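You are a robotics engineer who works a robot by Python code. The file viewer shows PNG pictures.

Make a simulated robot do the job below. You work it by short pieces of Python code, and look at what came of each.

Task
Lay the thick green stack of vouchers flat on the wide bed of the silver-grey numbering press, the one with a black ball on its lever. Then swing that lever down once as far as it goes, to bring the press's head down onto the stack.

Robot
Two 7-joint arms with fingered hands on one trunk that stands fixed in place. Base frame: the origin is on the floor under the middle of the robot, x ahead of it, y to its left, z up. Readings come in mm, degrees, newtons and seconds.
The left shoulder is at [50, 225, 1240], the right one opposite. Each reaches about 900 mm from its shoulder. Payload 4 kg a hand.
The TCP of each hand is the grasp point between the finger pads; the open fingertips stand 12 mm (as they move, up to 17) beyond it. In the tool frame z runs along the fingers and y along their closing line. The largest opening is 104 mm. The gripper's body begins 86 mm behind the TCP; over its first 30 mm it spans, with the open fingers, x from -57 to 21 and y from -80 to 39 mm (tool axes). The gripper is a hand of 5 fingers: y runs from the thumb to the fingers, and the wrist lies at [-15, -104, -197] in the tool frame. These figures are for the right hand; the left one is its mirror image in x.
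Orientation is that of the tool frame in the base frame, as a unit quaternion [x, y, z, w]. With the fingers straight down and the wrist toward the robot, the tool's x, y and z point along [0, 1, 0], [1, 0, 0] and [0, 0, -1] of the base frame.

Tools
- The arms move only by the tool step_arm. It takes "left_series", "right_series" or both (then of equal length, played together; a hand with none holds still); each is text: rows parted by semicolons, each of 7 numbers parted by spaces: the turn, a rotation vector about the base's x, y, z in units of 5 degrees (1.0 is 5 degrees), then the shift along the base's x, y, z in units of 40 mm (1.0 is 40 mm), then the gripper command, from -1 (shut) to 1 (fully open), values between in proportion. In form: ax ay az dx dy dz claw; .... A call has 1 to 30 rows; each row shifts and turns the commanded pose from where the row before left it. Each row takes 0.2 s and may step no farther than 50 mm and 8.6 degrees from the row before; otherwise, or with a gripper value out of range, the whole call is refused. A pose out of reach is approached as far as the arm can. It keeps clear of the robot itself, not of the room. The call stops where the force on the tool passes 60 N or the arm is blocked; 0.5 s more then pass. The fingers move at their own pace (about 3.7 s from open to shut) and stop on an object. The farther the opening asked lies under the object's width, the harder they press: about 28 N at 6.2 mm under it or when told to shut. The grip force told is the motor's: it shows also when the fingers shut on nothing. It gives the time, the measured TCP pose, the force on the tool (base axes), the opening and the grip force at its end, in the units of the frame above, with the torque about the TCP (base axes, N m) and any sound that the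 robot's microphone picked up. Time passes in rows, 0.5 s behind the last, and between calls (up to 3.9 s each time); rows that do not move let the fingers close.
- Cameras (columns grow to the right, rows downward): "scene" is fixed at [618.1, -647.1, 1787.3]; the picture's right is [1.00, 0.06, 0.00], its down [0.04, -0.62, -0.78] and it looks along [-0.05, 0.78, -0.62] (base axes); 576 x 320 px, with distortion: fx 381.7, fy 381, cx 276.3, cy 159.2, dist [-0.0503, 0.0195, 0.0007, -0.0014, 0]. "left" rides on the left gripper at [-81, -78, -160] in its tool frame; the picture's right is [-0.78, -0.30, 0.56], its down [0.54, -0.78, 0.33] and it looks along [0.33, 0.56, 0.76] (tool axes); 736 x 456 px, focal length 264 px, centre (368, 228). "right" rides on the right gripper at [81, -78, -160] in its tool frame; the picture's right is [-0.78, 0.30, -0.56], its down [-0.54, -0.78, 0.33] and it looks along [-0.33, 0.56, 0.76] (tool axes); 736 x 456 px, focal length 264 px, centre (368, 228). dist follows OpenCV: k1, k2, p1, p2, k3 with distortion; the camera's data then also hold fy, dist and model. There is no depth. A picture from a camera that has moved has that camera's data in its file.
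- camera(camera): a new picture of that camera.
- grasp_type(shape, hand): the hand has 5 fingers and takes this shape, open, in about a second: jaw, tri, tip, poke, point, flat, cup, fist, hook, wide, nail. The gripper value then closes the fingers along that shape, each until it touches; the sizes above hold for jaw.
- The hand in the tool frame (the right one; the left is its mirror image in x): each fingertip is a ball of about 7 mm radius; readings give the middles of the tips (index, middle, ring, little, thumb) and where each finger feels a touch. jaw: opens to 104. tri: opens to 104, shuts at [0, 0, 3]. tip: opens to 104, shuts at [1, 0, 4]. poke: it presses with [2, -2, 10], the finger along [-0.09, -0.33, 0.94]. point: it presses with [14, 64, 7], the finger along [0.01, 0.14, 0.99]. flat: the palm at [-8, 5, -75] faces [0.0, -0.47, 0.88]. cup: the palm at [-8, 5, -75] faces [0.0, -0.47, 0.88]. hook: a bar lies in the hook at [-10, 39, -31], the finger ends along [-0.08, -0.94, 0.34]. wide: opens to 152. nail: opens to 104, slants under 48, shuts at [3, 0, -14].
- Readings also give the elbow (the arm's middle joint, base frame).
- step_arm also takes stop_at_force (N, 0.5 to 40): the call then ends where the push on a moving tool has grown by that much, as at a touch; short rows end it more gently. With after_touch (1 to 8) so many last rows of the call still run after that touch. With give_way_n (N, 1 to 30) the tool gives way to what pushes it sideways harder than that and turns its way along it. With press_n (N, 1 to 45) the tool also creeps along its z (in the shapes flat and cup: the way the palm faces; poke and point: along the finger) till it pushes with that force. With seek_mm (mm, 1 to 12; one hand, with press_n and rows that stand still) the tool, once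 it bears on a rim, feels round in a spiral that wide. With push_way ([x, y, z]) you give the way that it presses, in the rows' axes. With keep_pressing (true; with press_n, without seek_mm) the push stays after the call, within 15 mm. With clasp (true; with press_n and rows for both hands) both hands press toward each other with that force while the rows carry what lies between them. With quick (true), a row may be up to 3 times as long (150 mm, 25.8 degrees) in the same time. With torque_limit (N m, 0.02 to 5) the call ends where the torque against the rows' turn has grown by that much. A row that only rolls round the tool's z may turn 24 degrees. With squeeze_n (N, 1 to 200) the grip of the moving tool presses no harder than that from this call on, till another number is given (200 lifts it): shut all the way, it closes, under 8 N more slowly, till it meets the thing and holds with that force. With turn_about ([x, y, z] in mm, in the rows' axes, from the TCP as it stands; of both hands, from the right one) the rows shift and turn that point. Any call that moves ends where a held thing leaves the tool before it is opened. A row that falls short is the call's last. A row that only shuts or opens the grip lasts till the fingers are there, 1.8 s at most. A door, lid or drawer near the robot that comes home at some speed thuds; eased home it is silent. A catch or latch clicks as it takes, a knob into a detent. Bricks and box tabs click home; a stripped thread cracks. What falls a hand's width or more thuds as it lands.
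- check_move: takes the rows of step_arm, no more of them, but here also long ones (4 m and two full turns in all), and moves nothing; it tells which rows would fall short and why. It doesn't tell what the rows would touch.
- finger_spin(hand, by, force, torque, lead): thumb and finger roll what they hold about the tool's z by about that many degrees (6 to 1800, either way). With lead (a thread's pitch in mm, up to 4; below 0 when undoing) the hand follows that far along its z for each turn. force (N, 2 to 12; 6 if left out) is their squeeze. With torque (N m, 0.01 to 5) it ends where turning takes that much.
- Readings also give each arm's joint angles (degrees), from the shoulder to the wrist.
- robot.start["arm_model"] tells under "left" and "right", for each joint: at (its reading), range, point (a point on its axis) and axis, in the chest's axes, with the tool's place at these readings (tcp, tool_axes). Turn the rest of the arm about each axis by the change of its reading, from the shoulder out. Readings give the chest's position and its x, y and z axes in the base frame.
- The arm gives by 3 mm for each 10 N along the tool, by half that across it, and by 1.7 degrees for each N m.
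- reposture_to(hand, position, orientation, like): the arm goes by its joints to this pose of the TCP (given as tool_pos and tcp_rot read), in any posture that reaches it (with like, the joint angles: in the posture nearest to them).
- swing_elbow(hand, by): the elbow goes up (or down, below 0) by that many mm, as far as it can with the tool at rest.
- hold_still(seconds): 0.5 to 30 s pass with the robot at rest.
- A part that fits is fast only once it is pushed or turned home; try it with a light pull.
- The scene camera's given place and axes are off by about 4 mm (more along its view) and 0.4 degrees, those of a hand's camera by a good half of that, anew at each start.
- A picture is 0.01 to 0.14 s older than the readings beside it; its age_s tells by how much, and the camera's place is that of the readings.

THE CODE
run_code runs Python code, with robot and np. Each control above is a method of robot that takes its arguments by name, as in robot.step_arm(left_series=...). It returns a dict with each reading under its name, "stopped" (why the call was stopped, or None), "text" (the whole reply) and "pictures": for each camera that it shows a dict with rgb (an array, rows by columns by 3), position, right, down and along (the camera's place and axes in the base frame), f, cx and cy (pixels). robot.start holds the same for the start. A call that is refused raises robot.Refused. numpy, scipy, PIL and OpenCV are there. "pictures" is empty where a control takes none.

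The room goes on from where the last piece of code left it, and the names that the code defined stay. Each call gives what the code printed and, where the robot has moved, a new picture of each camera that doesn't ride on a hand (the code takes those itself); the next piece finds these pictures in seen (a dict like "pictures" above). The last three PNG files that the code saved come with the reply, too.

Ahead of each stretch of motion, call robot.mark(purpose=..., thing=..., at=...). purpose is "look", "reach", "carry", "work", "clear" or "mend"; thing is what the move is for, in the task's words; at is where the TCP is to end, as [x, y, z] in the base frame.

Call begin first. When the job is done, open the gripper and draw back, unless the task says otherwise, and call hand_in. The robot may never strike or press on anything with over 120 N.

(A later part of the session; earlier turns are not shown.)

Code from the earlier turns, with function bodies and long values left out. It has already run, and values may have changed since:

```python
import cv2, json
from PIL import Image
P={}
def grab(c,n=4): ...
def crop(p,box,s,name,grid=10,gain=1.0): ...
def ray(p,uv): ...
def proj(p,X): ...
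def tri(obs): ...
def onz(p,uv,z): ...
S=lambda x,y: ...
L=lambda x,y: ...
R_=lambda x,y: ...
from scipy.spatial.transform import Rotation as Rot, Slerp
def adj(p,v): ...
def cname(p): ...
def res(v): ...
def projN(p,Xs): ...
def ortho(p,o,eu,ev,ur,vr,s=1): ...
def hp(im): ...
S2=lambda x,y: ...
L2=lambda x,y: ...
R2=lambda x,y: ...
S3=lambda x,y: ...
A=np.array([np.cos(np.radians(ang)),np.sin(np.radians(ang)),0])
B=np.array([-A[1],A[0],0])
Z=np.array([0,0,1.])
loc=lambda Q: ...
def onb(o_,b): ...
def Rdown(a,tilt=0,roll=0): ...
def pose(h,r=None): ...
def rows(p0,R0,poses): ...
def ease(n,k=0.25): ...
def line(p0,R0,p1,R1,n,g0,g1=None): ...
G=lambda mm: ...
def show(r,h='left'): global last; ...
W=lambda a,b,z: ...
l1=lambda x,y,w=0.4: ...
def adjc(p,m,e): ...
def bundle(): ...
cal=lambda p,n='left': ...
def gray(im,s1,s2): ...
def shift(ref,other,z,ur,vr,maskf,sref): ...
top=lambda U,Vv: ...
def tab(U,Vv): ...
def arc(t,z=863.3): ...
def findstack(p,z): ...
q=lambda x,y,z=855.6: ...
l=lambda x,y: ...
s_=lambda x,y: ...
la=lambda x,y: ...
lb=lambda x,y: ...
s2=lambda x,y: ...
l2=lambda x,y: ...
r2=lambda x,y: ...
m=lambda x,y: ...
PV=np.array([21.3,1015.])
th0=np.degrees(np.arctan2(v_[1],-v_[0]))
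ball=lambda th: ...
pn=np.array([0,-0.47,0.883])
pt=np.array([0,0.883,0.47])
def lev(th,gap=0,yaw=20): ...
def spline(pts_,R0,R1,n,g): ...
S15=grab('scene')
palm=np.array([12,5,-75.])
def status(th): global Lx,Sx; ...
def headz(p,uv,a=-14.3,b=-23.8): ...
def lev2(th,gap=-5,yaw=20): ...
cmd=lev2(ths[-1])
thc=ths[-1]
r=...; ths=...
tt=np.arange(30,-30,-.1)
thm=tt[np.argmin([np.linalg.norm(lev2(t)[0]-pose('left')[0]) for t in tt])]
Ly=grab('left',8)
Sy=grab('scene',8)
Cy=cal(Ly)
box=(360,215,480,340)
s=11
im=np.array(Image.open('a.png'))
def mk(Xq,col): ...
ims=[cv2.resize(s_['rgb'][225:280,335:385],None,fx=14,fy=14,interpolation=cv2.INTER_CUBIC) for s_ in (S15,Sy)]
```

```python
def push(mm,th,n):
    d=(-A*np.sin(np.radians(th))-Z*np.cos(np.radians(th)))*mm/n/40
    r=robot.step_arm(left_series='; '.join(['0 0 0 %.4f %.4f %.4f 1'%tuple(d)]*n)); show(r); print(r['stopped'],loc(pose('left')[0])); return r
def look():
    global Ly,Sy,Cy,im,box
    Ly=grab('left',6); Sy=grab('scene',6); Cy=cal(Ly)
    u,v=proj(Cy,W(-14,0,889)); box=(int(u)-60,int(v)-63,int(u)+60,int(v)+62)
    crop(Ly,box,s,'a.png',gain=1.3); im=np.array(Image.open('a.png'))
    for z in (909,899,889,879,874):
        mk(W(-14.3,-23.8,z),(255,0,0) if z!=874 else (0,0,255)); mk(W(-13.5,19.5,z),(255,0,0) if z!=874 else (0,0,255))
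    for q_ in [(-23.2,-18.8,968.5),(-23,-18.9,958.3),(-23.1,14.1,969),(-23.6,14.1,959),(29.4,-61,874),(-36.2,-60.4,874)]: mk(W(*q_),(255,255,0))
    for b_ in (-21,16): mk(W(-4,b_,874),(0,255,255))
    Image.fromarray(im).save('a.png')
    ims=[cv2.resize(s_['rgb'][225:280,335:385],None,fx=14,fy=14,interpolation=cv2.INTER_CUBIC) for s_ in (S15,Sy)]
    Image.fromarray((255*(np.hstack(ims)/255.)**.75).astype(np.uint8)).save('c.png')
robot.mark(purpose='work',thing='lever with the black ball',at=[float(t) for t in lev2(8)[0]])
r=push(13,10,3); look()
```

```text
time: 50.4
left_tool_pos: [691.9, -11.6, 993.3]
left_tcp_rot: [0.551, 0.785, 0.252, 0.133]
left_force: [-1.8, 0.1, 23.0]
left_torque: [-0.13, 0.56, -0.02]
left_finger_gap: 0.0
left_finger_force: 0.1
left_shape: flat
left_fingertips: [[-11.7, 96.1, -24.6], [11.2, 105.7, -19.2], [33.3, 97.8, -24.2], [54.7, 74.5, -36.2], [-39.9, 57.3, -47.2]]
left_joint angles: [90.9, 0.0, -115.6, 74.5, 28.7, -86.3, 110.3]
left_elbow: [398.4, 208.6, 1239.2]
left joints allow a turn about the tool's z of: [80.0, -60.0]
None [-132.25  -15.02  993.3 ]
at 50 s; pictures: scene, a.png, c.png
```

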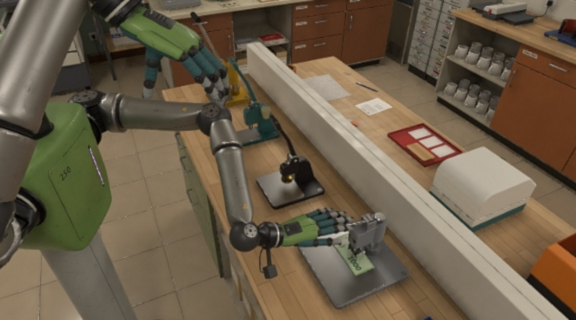

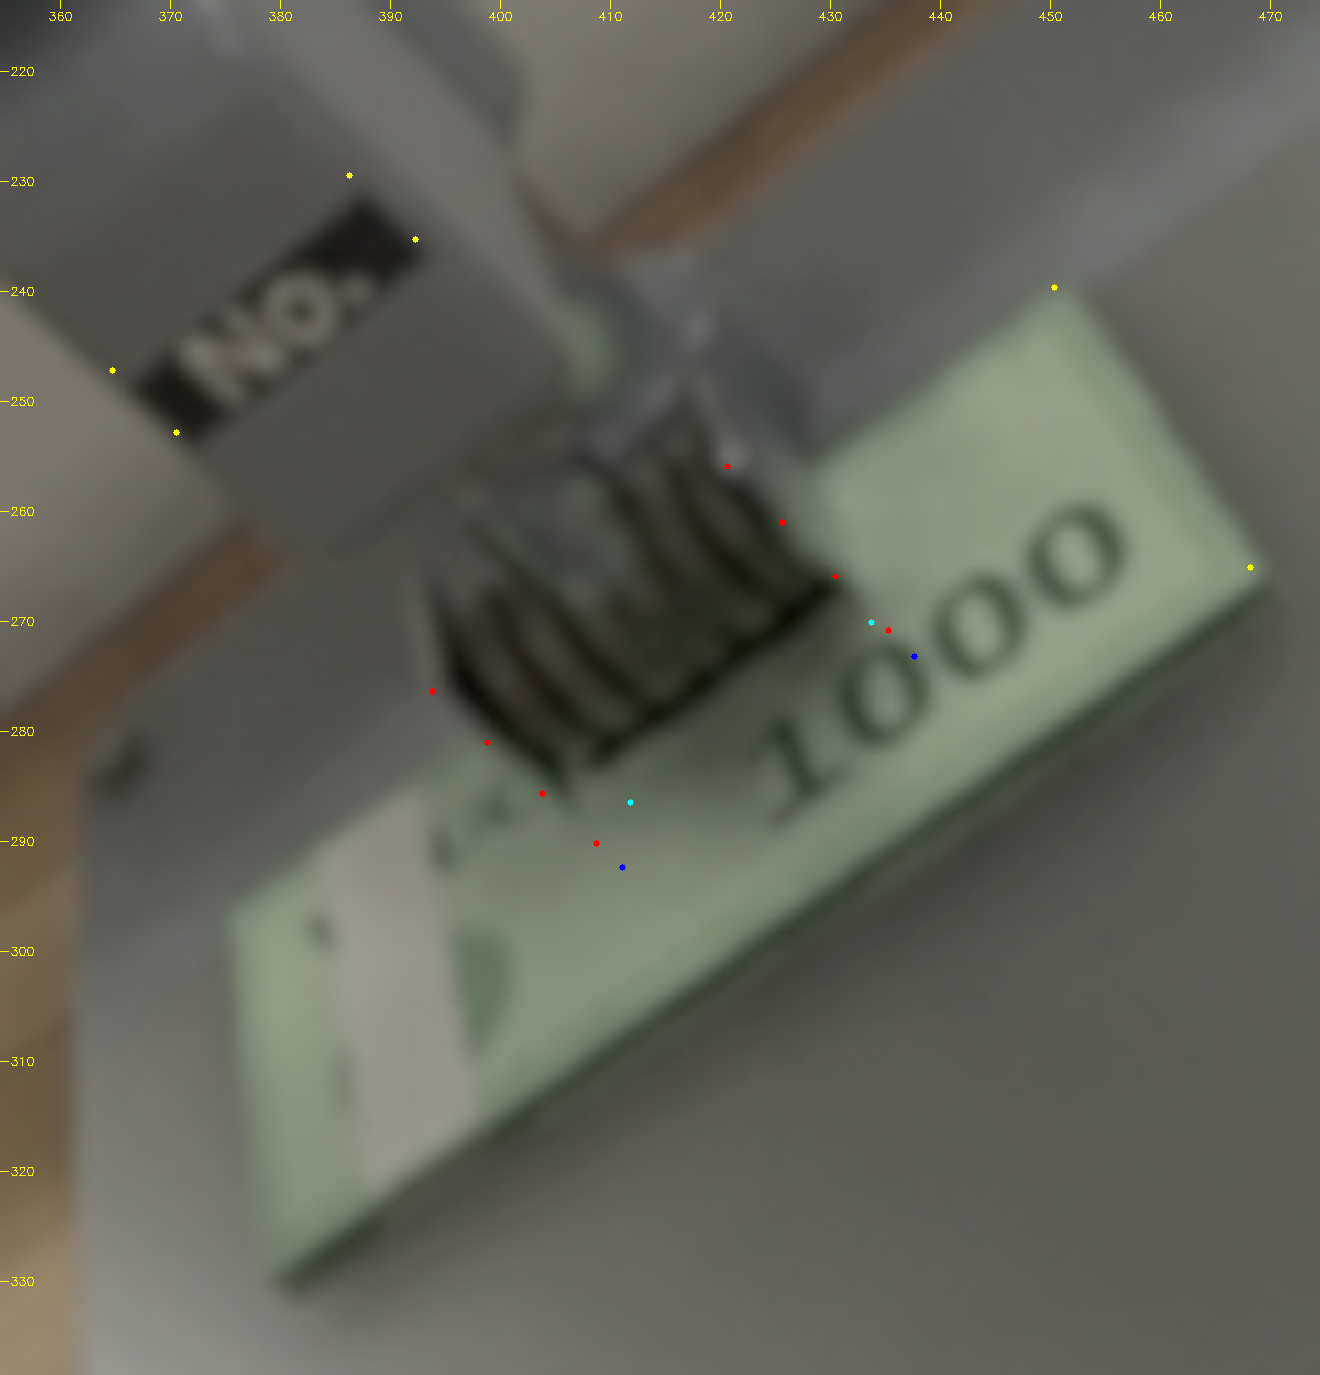

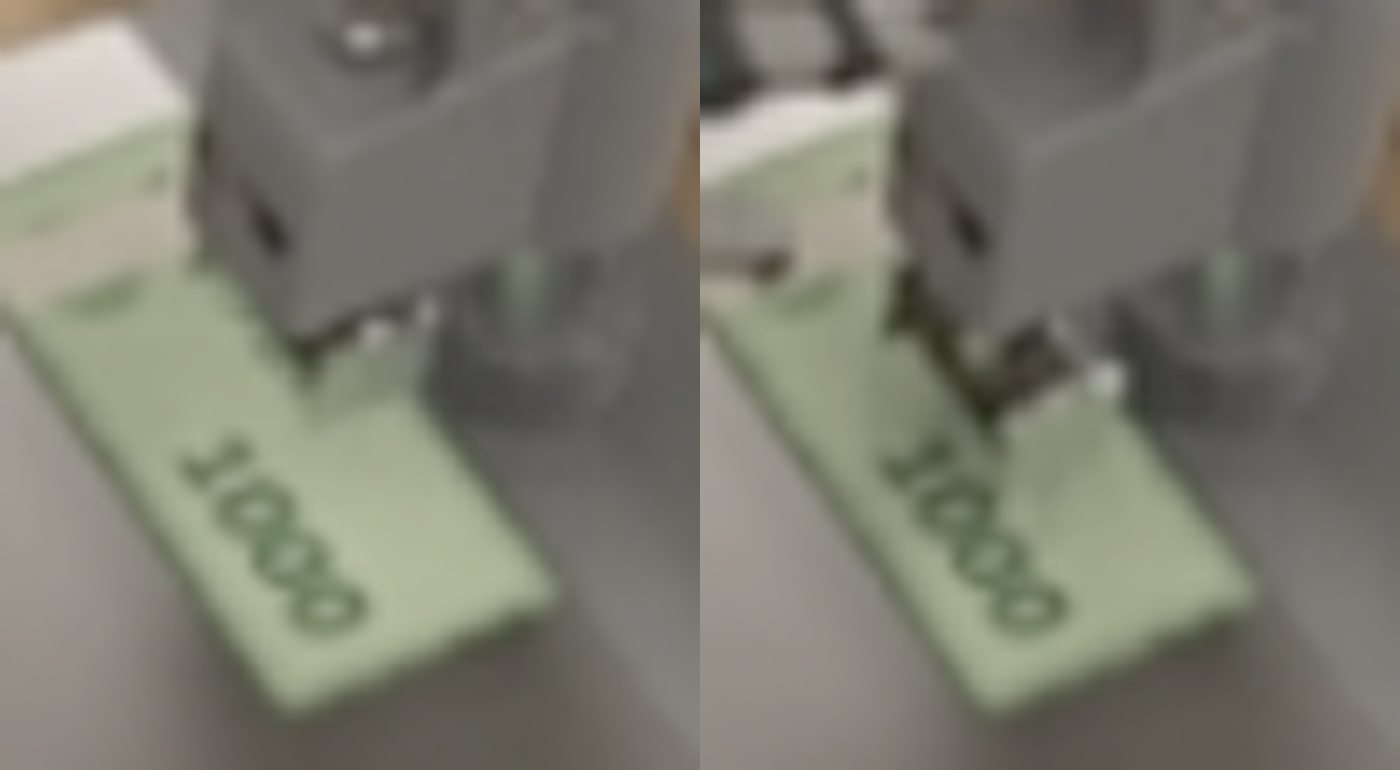

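```python
r=push(14,10,4); look()
p_,R__=pose('left'); print('palm',loc(p_+R__.apply([12,11,-72])))
```

```text
time: 51.5
left_tool_pos: [690.6, -14.7, 991.3]
left_tcp_rot: [0.552, 0.785, 0.25, 0.131]
left_force: [-4.0, 1.0, 43.6]
left_torque: [-0.08, 1.0, -0.04]
left_finger_gap: 0.0
left_finger_force: 0.0
left_shape: flat
left_fingertips: [[-11.7, 96.1, -24.6], [11.2, 105.7, -19.2], [33.3, 97.8, -24.2], [54.7, 74.5, -36.2], [-39.9, 57.3, -47.2]]
left_joint angles: [91.0, -0.6, -116.2, 74.3, 29.5, -86.0, 110.7]
left_elbow: [401.6, 204.2, 1237.1]
left joints allow a turn about the tool's z of: [80.0, -60.0]
None [-134.85  -17.14  991.3 ]
palm [-163.2    -6.26 1058.58]
at 51 s; pictures: scene, a.png, c.png
```

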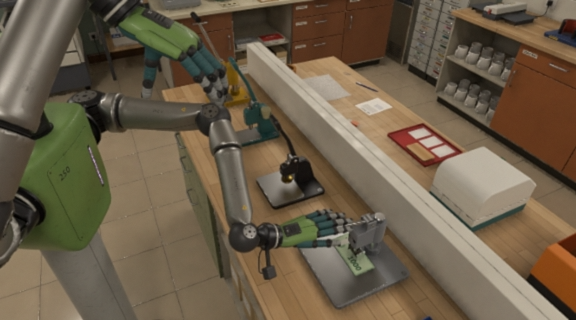

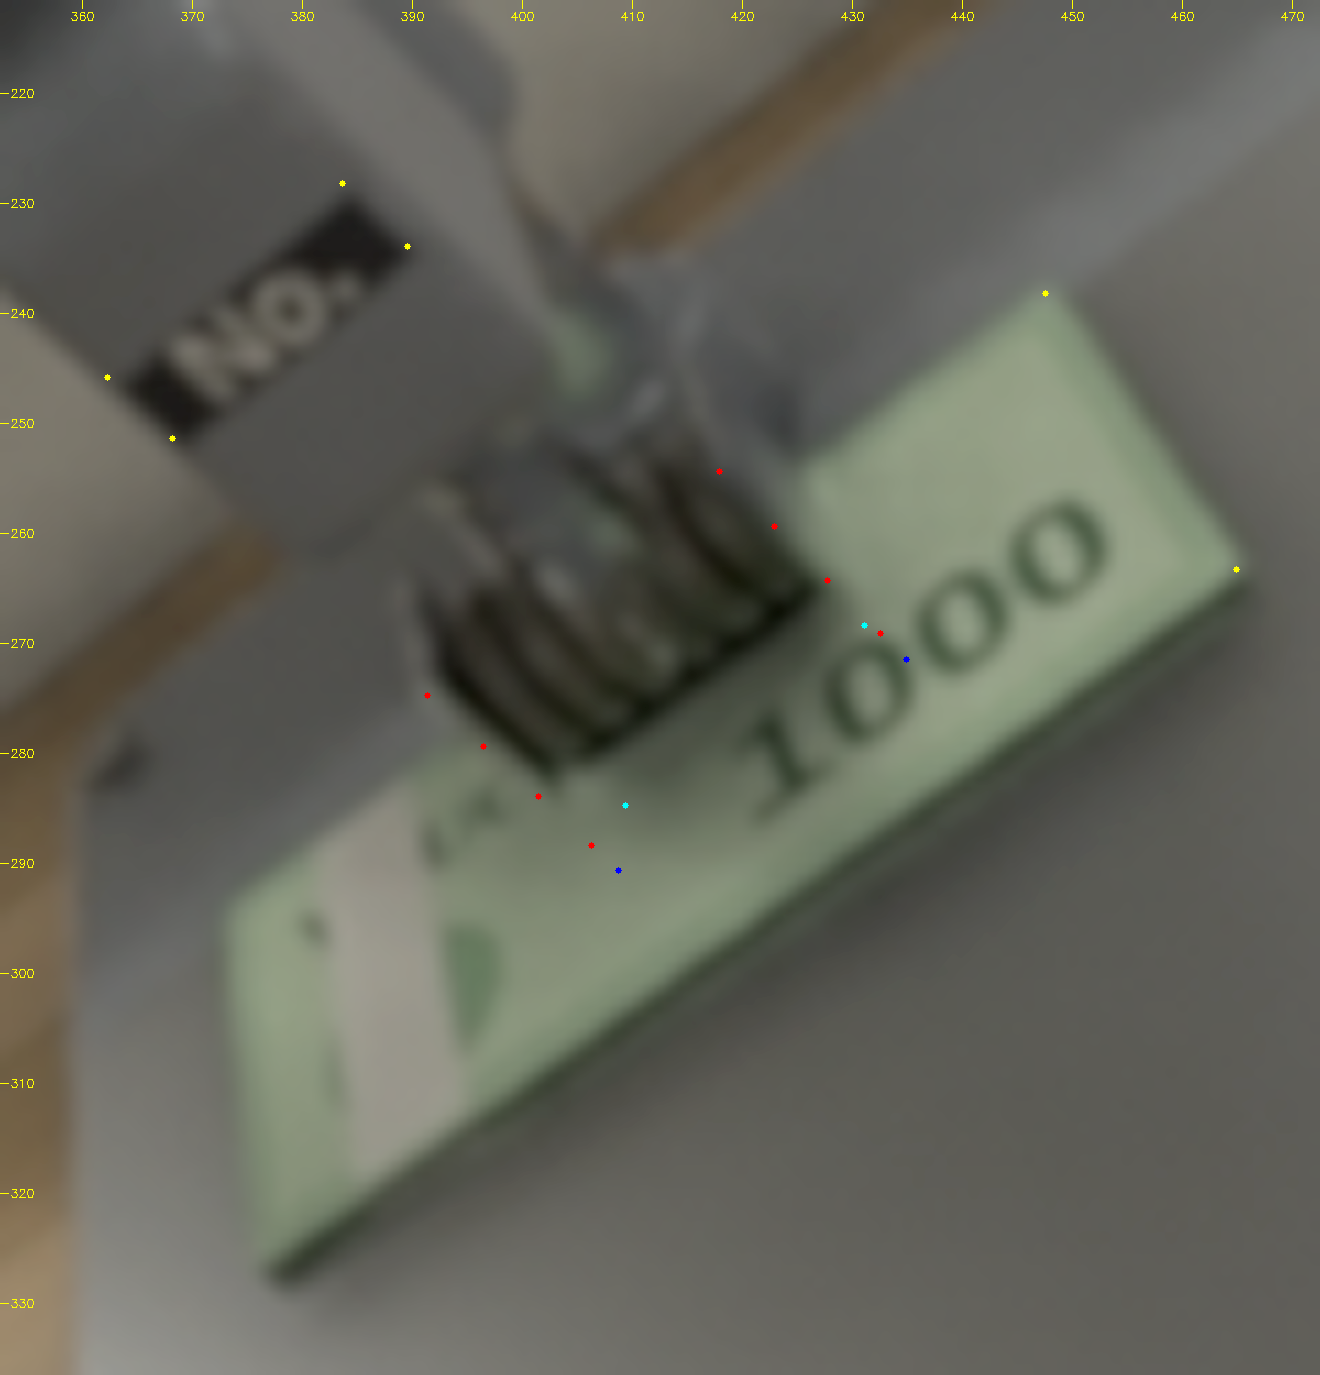

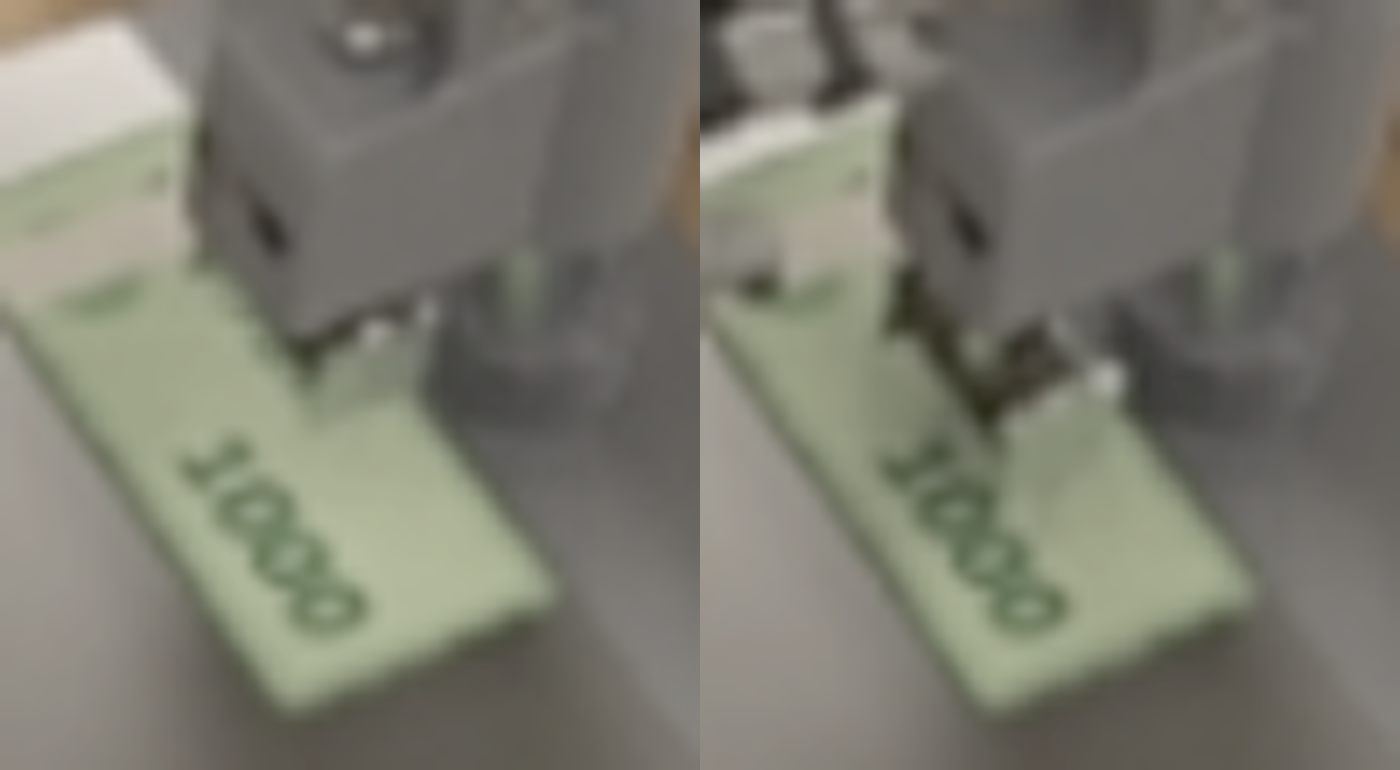

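```python
cmd=(W(-134.7,-14,965.4),lev2(7.3)[1])
robot.mark(purpose='clear',thing='lever with the black ball',at=[float(t) for t in lev(th0,14)[0]])
ps=[(W(-133,-13.5,971),lev2(7.5)[1],1),(W(-131,-13,980),lev2(8.5)[1],1)]
ps+=[(*lev2(t),1) for t in (10.5,14.5,19,24,29,34,39,44,49,53.5,57.5,61,63.5,65.5,67,th0)]
ps+=[(*lev(th0,g),1) for g in (-1,5,11,14)]
t=robot.check_move(left_series=rows(*cmd,ps))['text']; print(t)
r=robot.step_arm(left_series=rows(*cmd,ps)); cmd=lev(th0,14)
show(r); print(r['stopped'],loc(pose('left')[0]),loc(cmd[0]))
Lz=grab('left',4); Sz=grab('scene')
crop(Lz,(280,160,560,400),5,'a.png',gain=1.2,grid=20)
crop(Sz,(230,80,430,320),5,'b.png')
```

```text
every row is in reach
left fingertips at the last pose, as now bent (base frame): [[869.0, 53.0, 1153.0], [870.0, 78.0, 1146.0], [856.0, 96.0, 1151.0], [827.0, 109.0, 1164.0], [843.0, 14.0, 1178.0]]
time: 56.2
left_tool_pos: [772.3, 31.5, 1136.0]
left_tcp_rot: [0.574, 0.818, -0.033, -0.016]
left_force: [0.4, 0.2, 0.1]
left_torque: [0.0, 0.03, 0.01]
left_finger_gap: 0.0
left_finger_force: 0.0
left_shape: flat
left_fingertips: [[-11.7, 96.1, -24.6], [11.2, 105.7, -19.2], [33.3, 97.8, -24.2], [54.7, 74.5, -36.2], [-39.9, 57.3, -47.2]]
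left_joint angles: [98.8, -6.3, -89.6, 24.1, 69.0, -76.4, 52.4]
left_elbow: [393.2, 164.2, 1293.2]
left joints allow a turn about the tool's z of: [60.0, 0.0]
None [ -41.03  -14.8  1136.  ] [ -41.87  -14.96 1132.7 ]
at 56 s; pictures: scene, a.png, b.png
```

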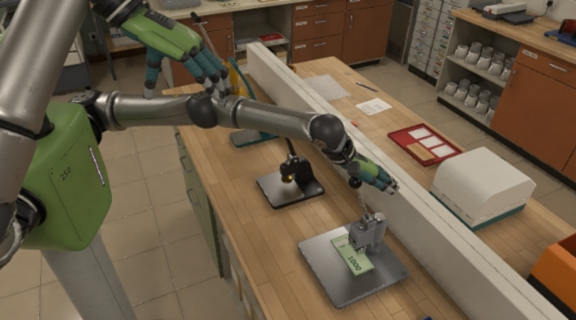

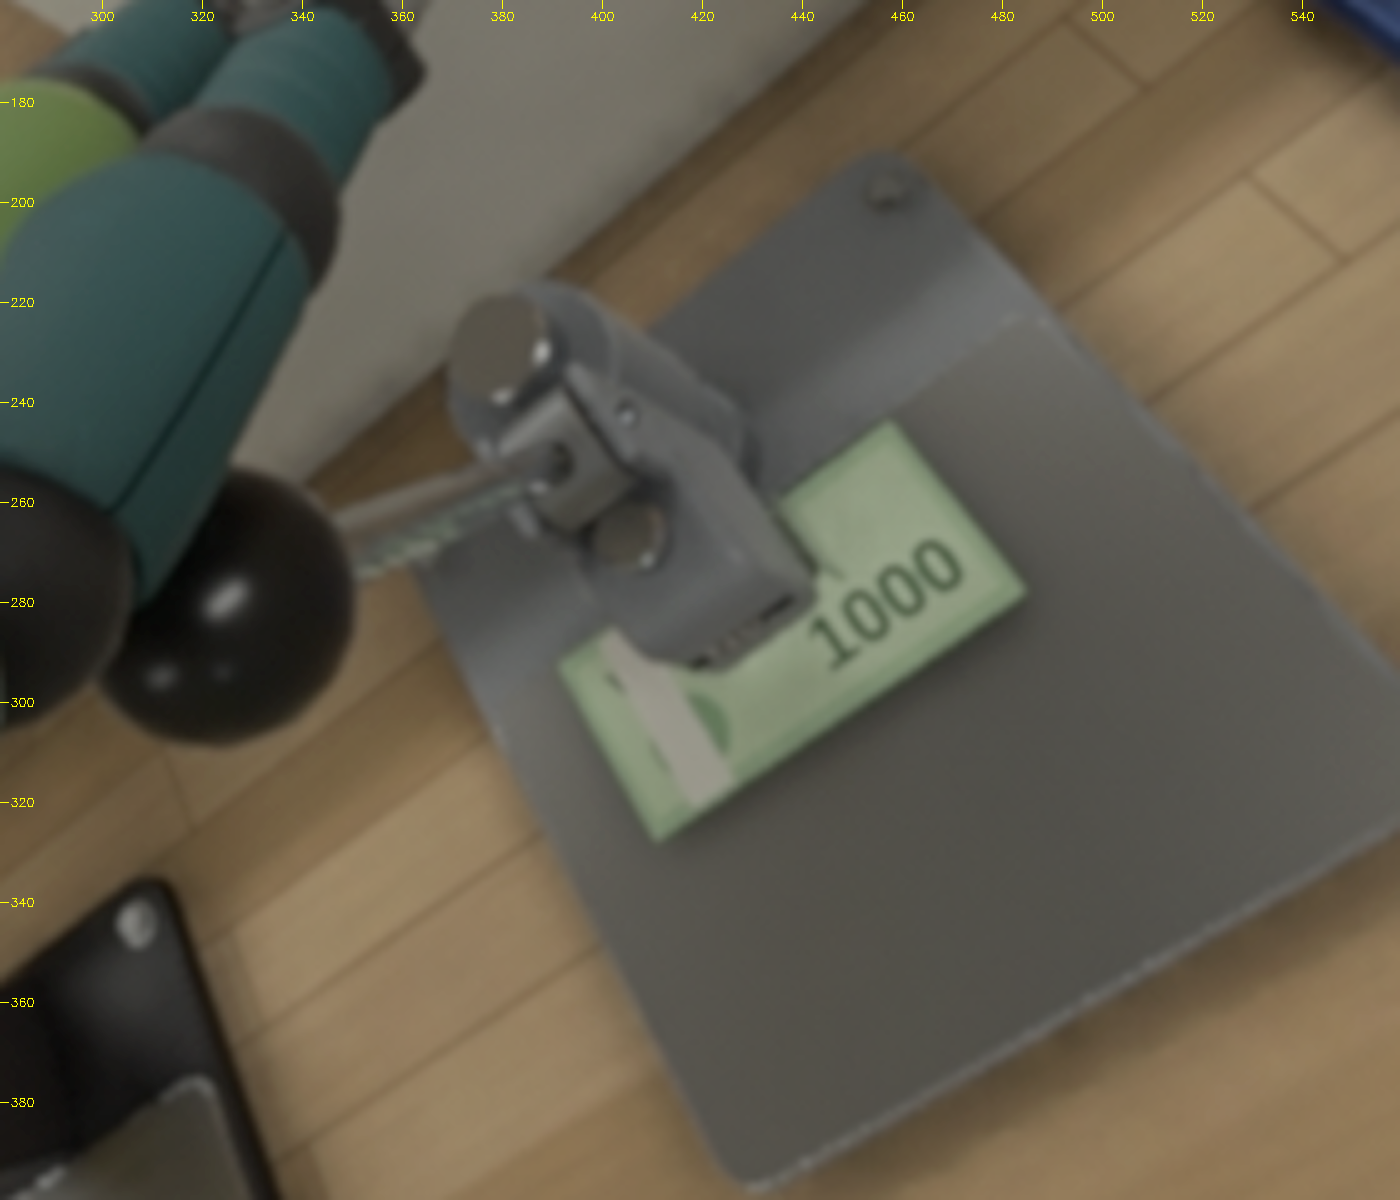

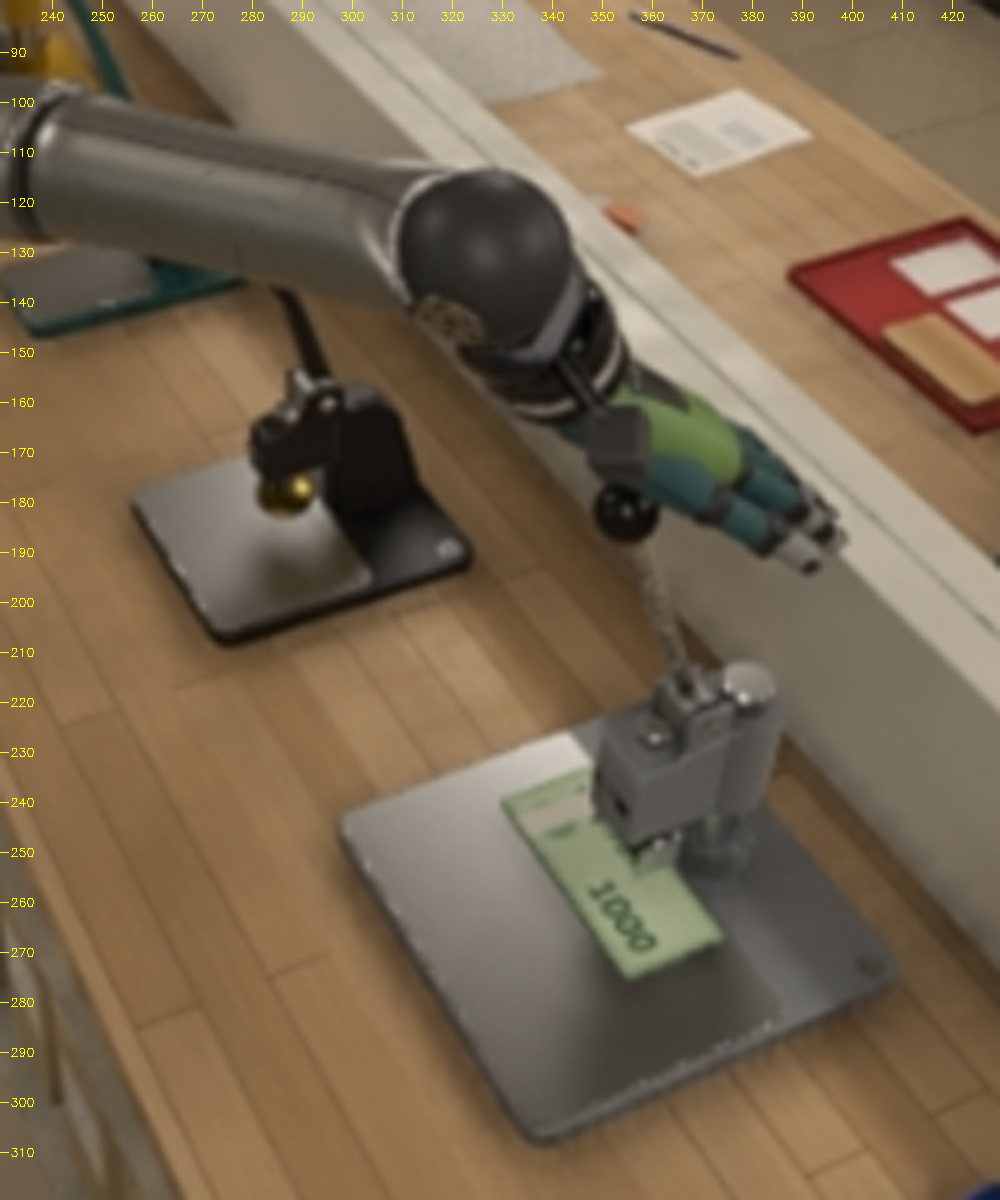

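```python
pe=np.array([560,150,1300.]); Re=Rdown(10)
robot.mark(purpose='clear',thing='lever with the black ball',at=pe.tolist())
ps=spline([cmd[0],W(-42,30,1172),W(-85,85,1220),pe],cmd[1],Re,11,1)
t=robot.check_move(left_series=rows(*cmd,ps))['text']; print(t)
r=robot.step_arm(left_series=rows(*cmd,ps)); show(r); print(r['stopped'])
if r['stopped'] is None:
    r=robot.grasp_type(shape='jaw',hand='left'); show(r)
Lz=grab('left',4); Sz=grab('scene')
crop(Lz,(0,0,736,456),2,'a.png',gain=1.2,grid=50)
Image.fromarray(np.vstack([cv2.resize(x['rgb'],None,fx=2,fy=2,interpolation=cv2.INTER_CUBIC) for x in (P['scene'],Sz)])).save('b.png')
im=ortho(cal(Lz),W(0,0,874),-B,-A,(-130,130),(-110,140),4); Image.fromarray((255*(im/255.)**0.7).astype(np.uint8)).save('c.png')
```

```text
every row is in reach
left fingertips at the last pose, as now bent (base frame): [[659.0, 154.0, 1327.0], [664.0, 179.0, 1320.0], [653.0, 199.0, 1325.0], [626.0, 217.0, 1337.0], [625.0, 120.0, 1349.0]]
time: 58.9
left_tool_pos: [560.8, 150.6, 1302.5]
left_tcp_rot: [0.643, 0.766, -0.004, 0.003]
left_force: [-0.8, -0.5, 0.1]
left_torque: [-0.03, 0.02, -0.01]
left_finger_gap: 0.0
left_finger_force: 0.1
left_shape: flat
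left_fingertips: [[-11.7, 96.1, -24.6], [11.2, 105.7, -19.2], [33.3, 97.8, -24.2], [54.7, 74.5, -36.2], [-39.9, 57.3, -47.2]]
left_joint angles: [117.8, 36.6, -83.5, 95.3, 80.2, -96.6, 66.3]
left_elbow: [307.3, 415.7, 1376.0]
left joints allow a turn about the tool's z of: [130.0, -100.0]
None
time: 59.8
left_tool_pos: [560.7, 150.9, 1302.6]
left_tcp_rot: [0.643, 0.766, -0.004, 0.002]
left_force: [0.5, -0.4, -1.1]
left_torque: [0.01, 0.04, 0.0]
left_finger_gap: 97.6
left_finger_force: 0.0
left_shape: jaw
left_fingertips: [[-6.3, 62.3, 2.6], [10.5, 63.0, 4.0], [27.5, 62.5, 0.0], [44.5, 59.3, -20.8], [-9.2, -53.2, 3.3]]
left_joint angles: [117.8, 36.6, -83.5, 95.2, 80.2, -96.6, 66.2]
left_elbow: [307.3, 415.7, 1376.0]
at 60 s; pictures: scene, a.png, b.png, c.png
```

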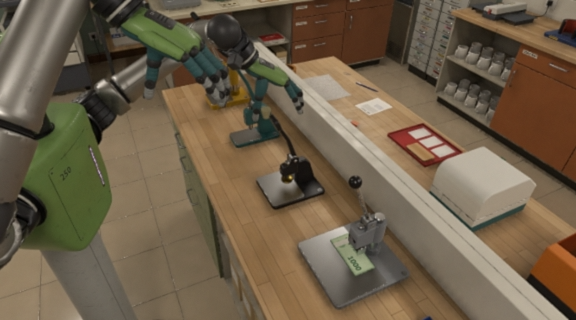

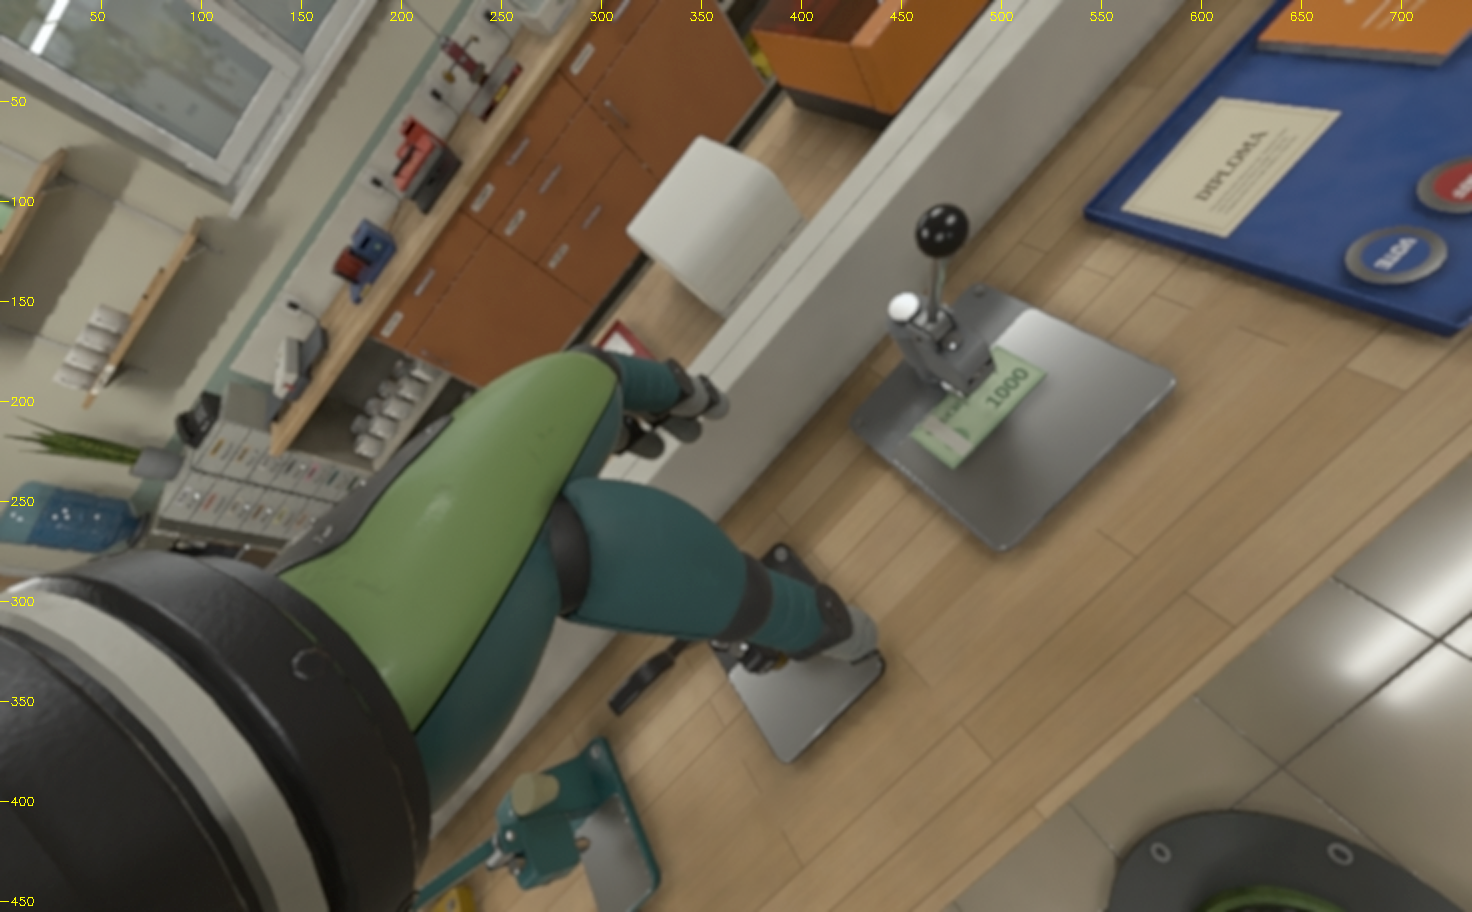

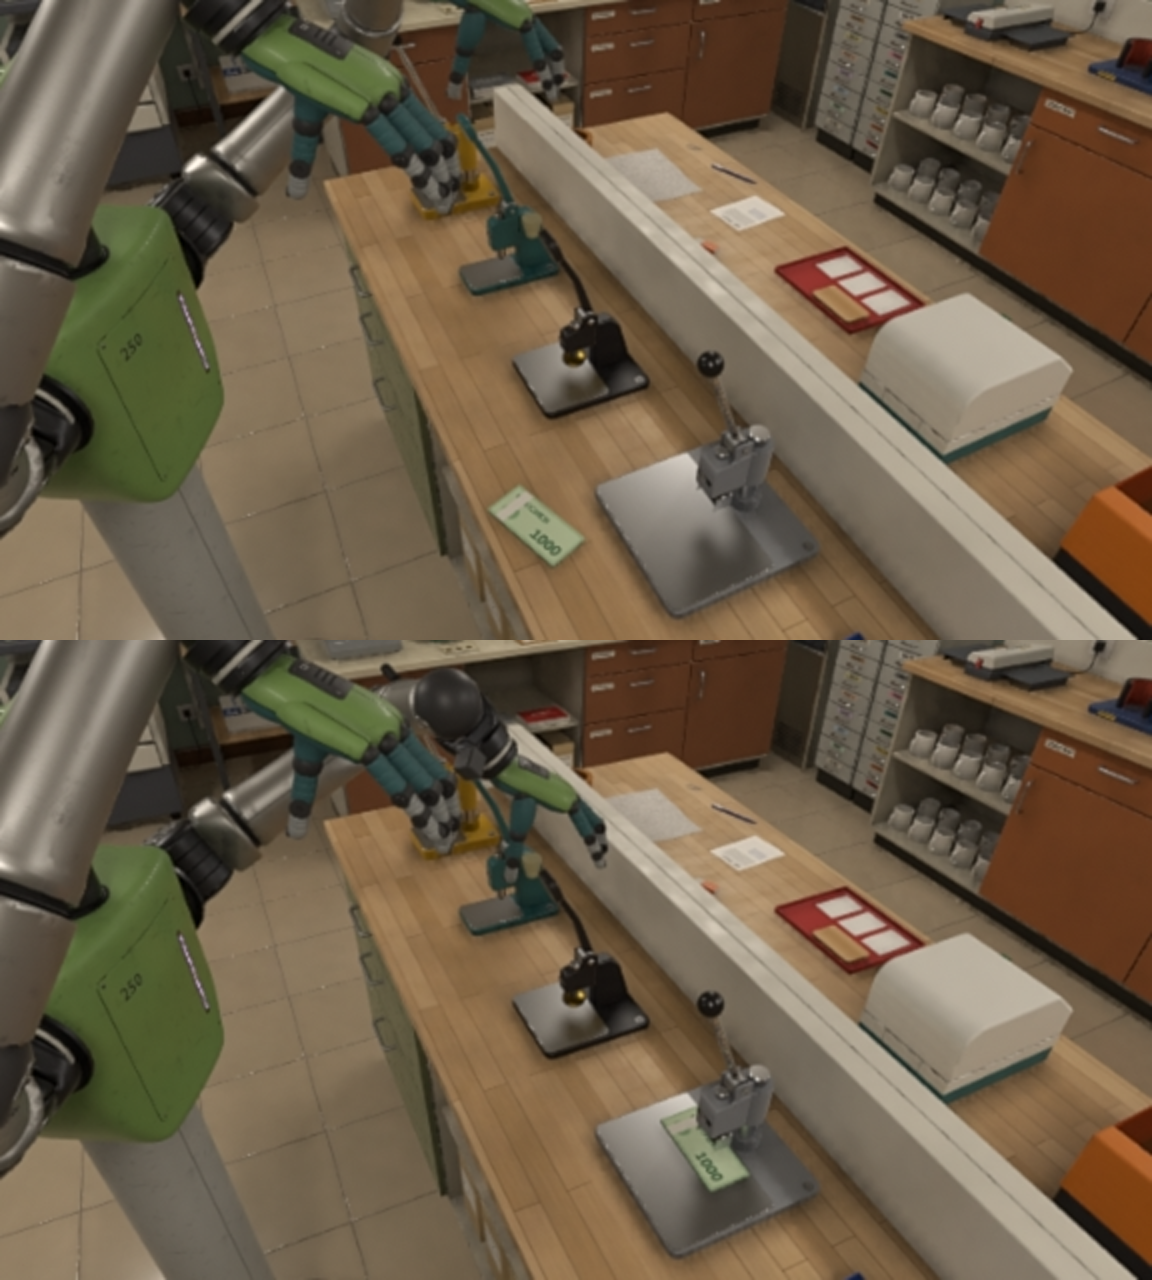

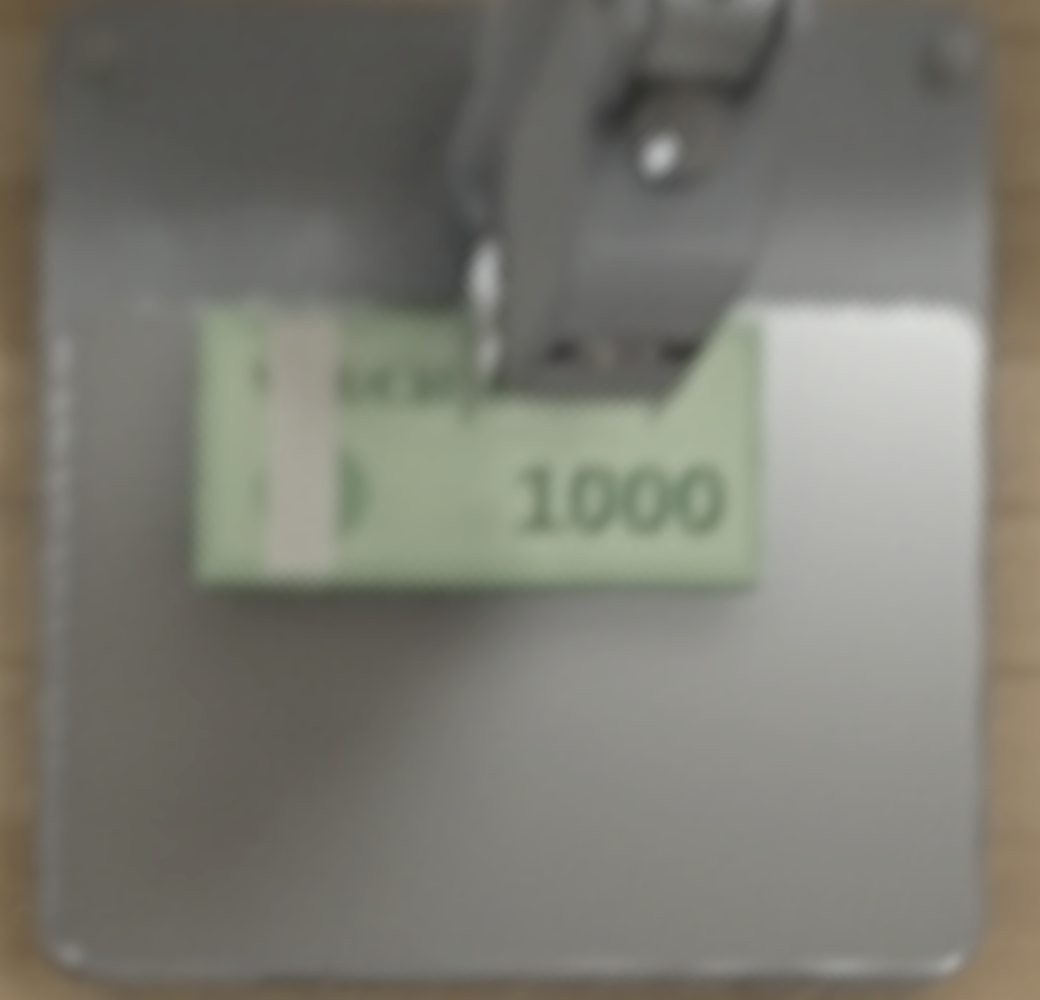

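Request:
hand_in()

```text
Handed in.
```

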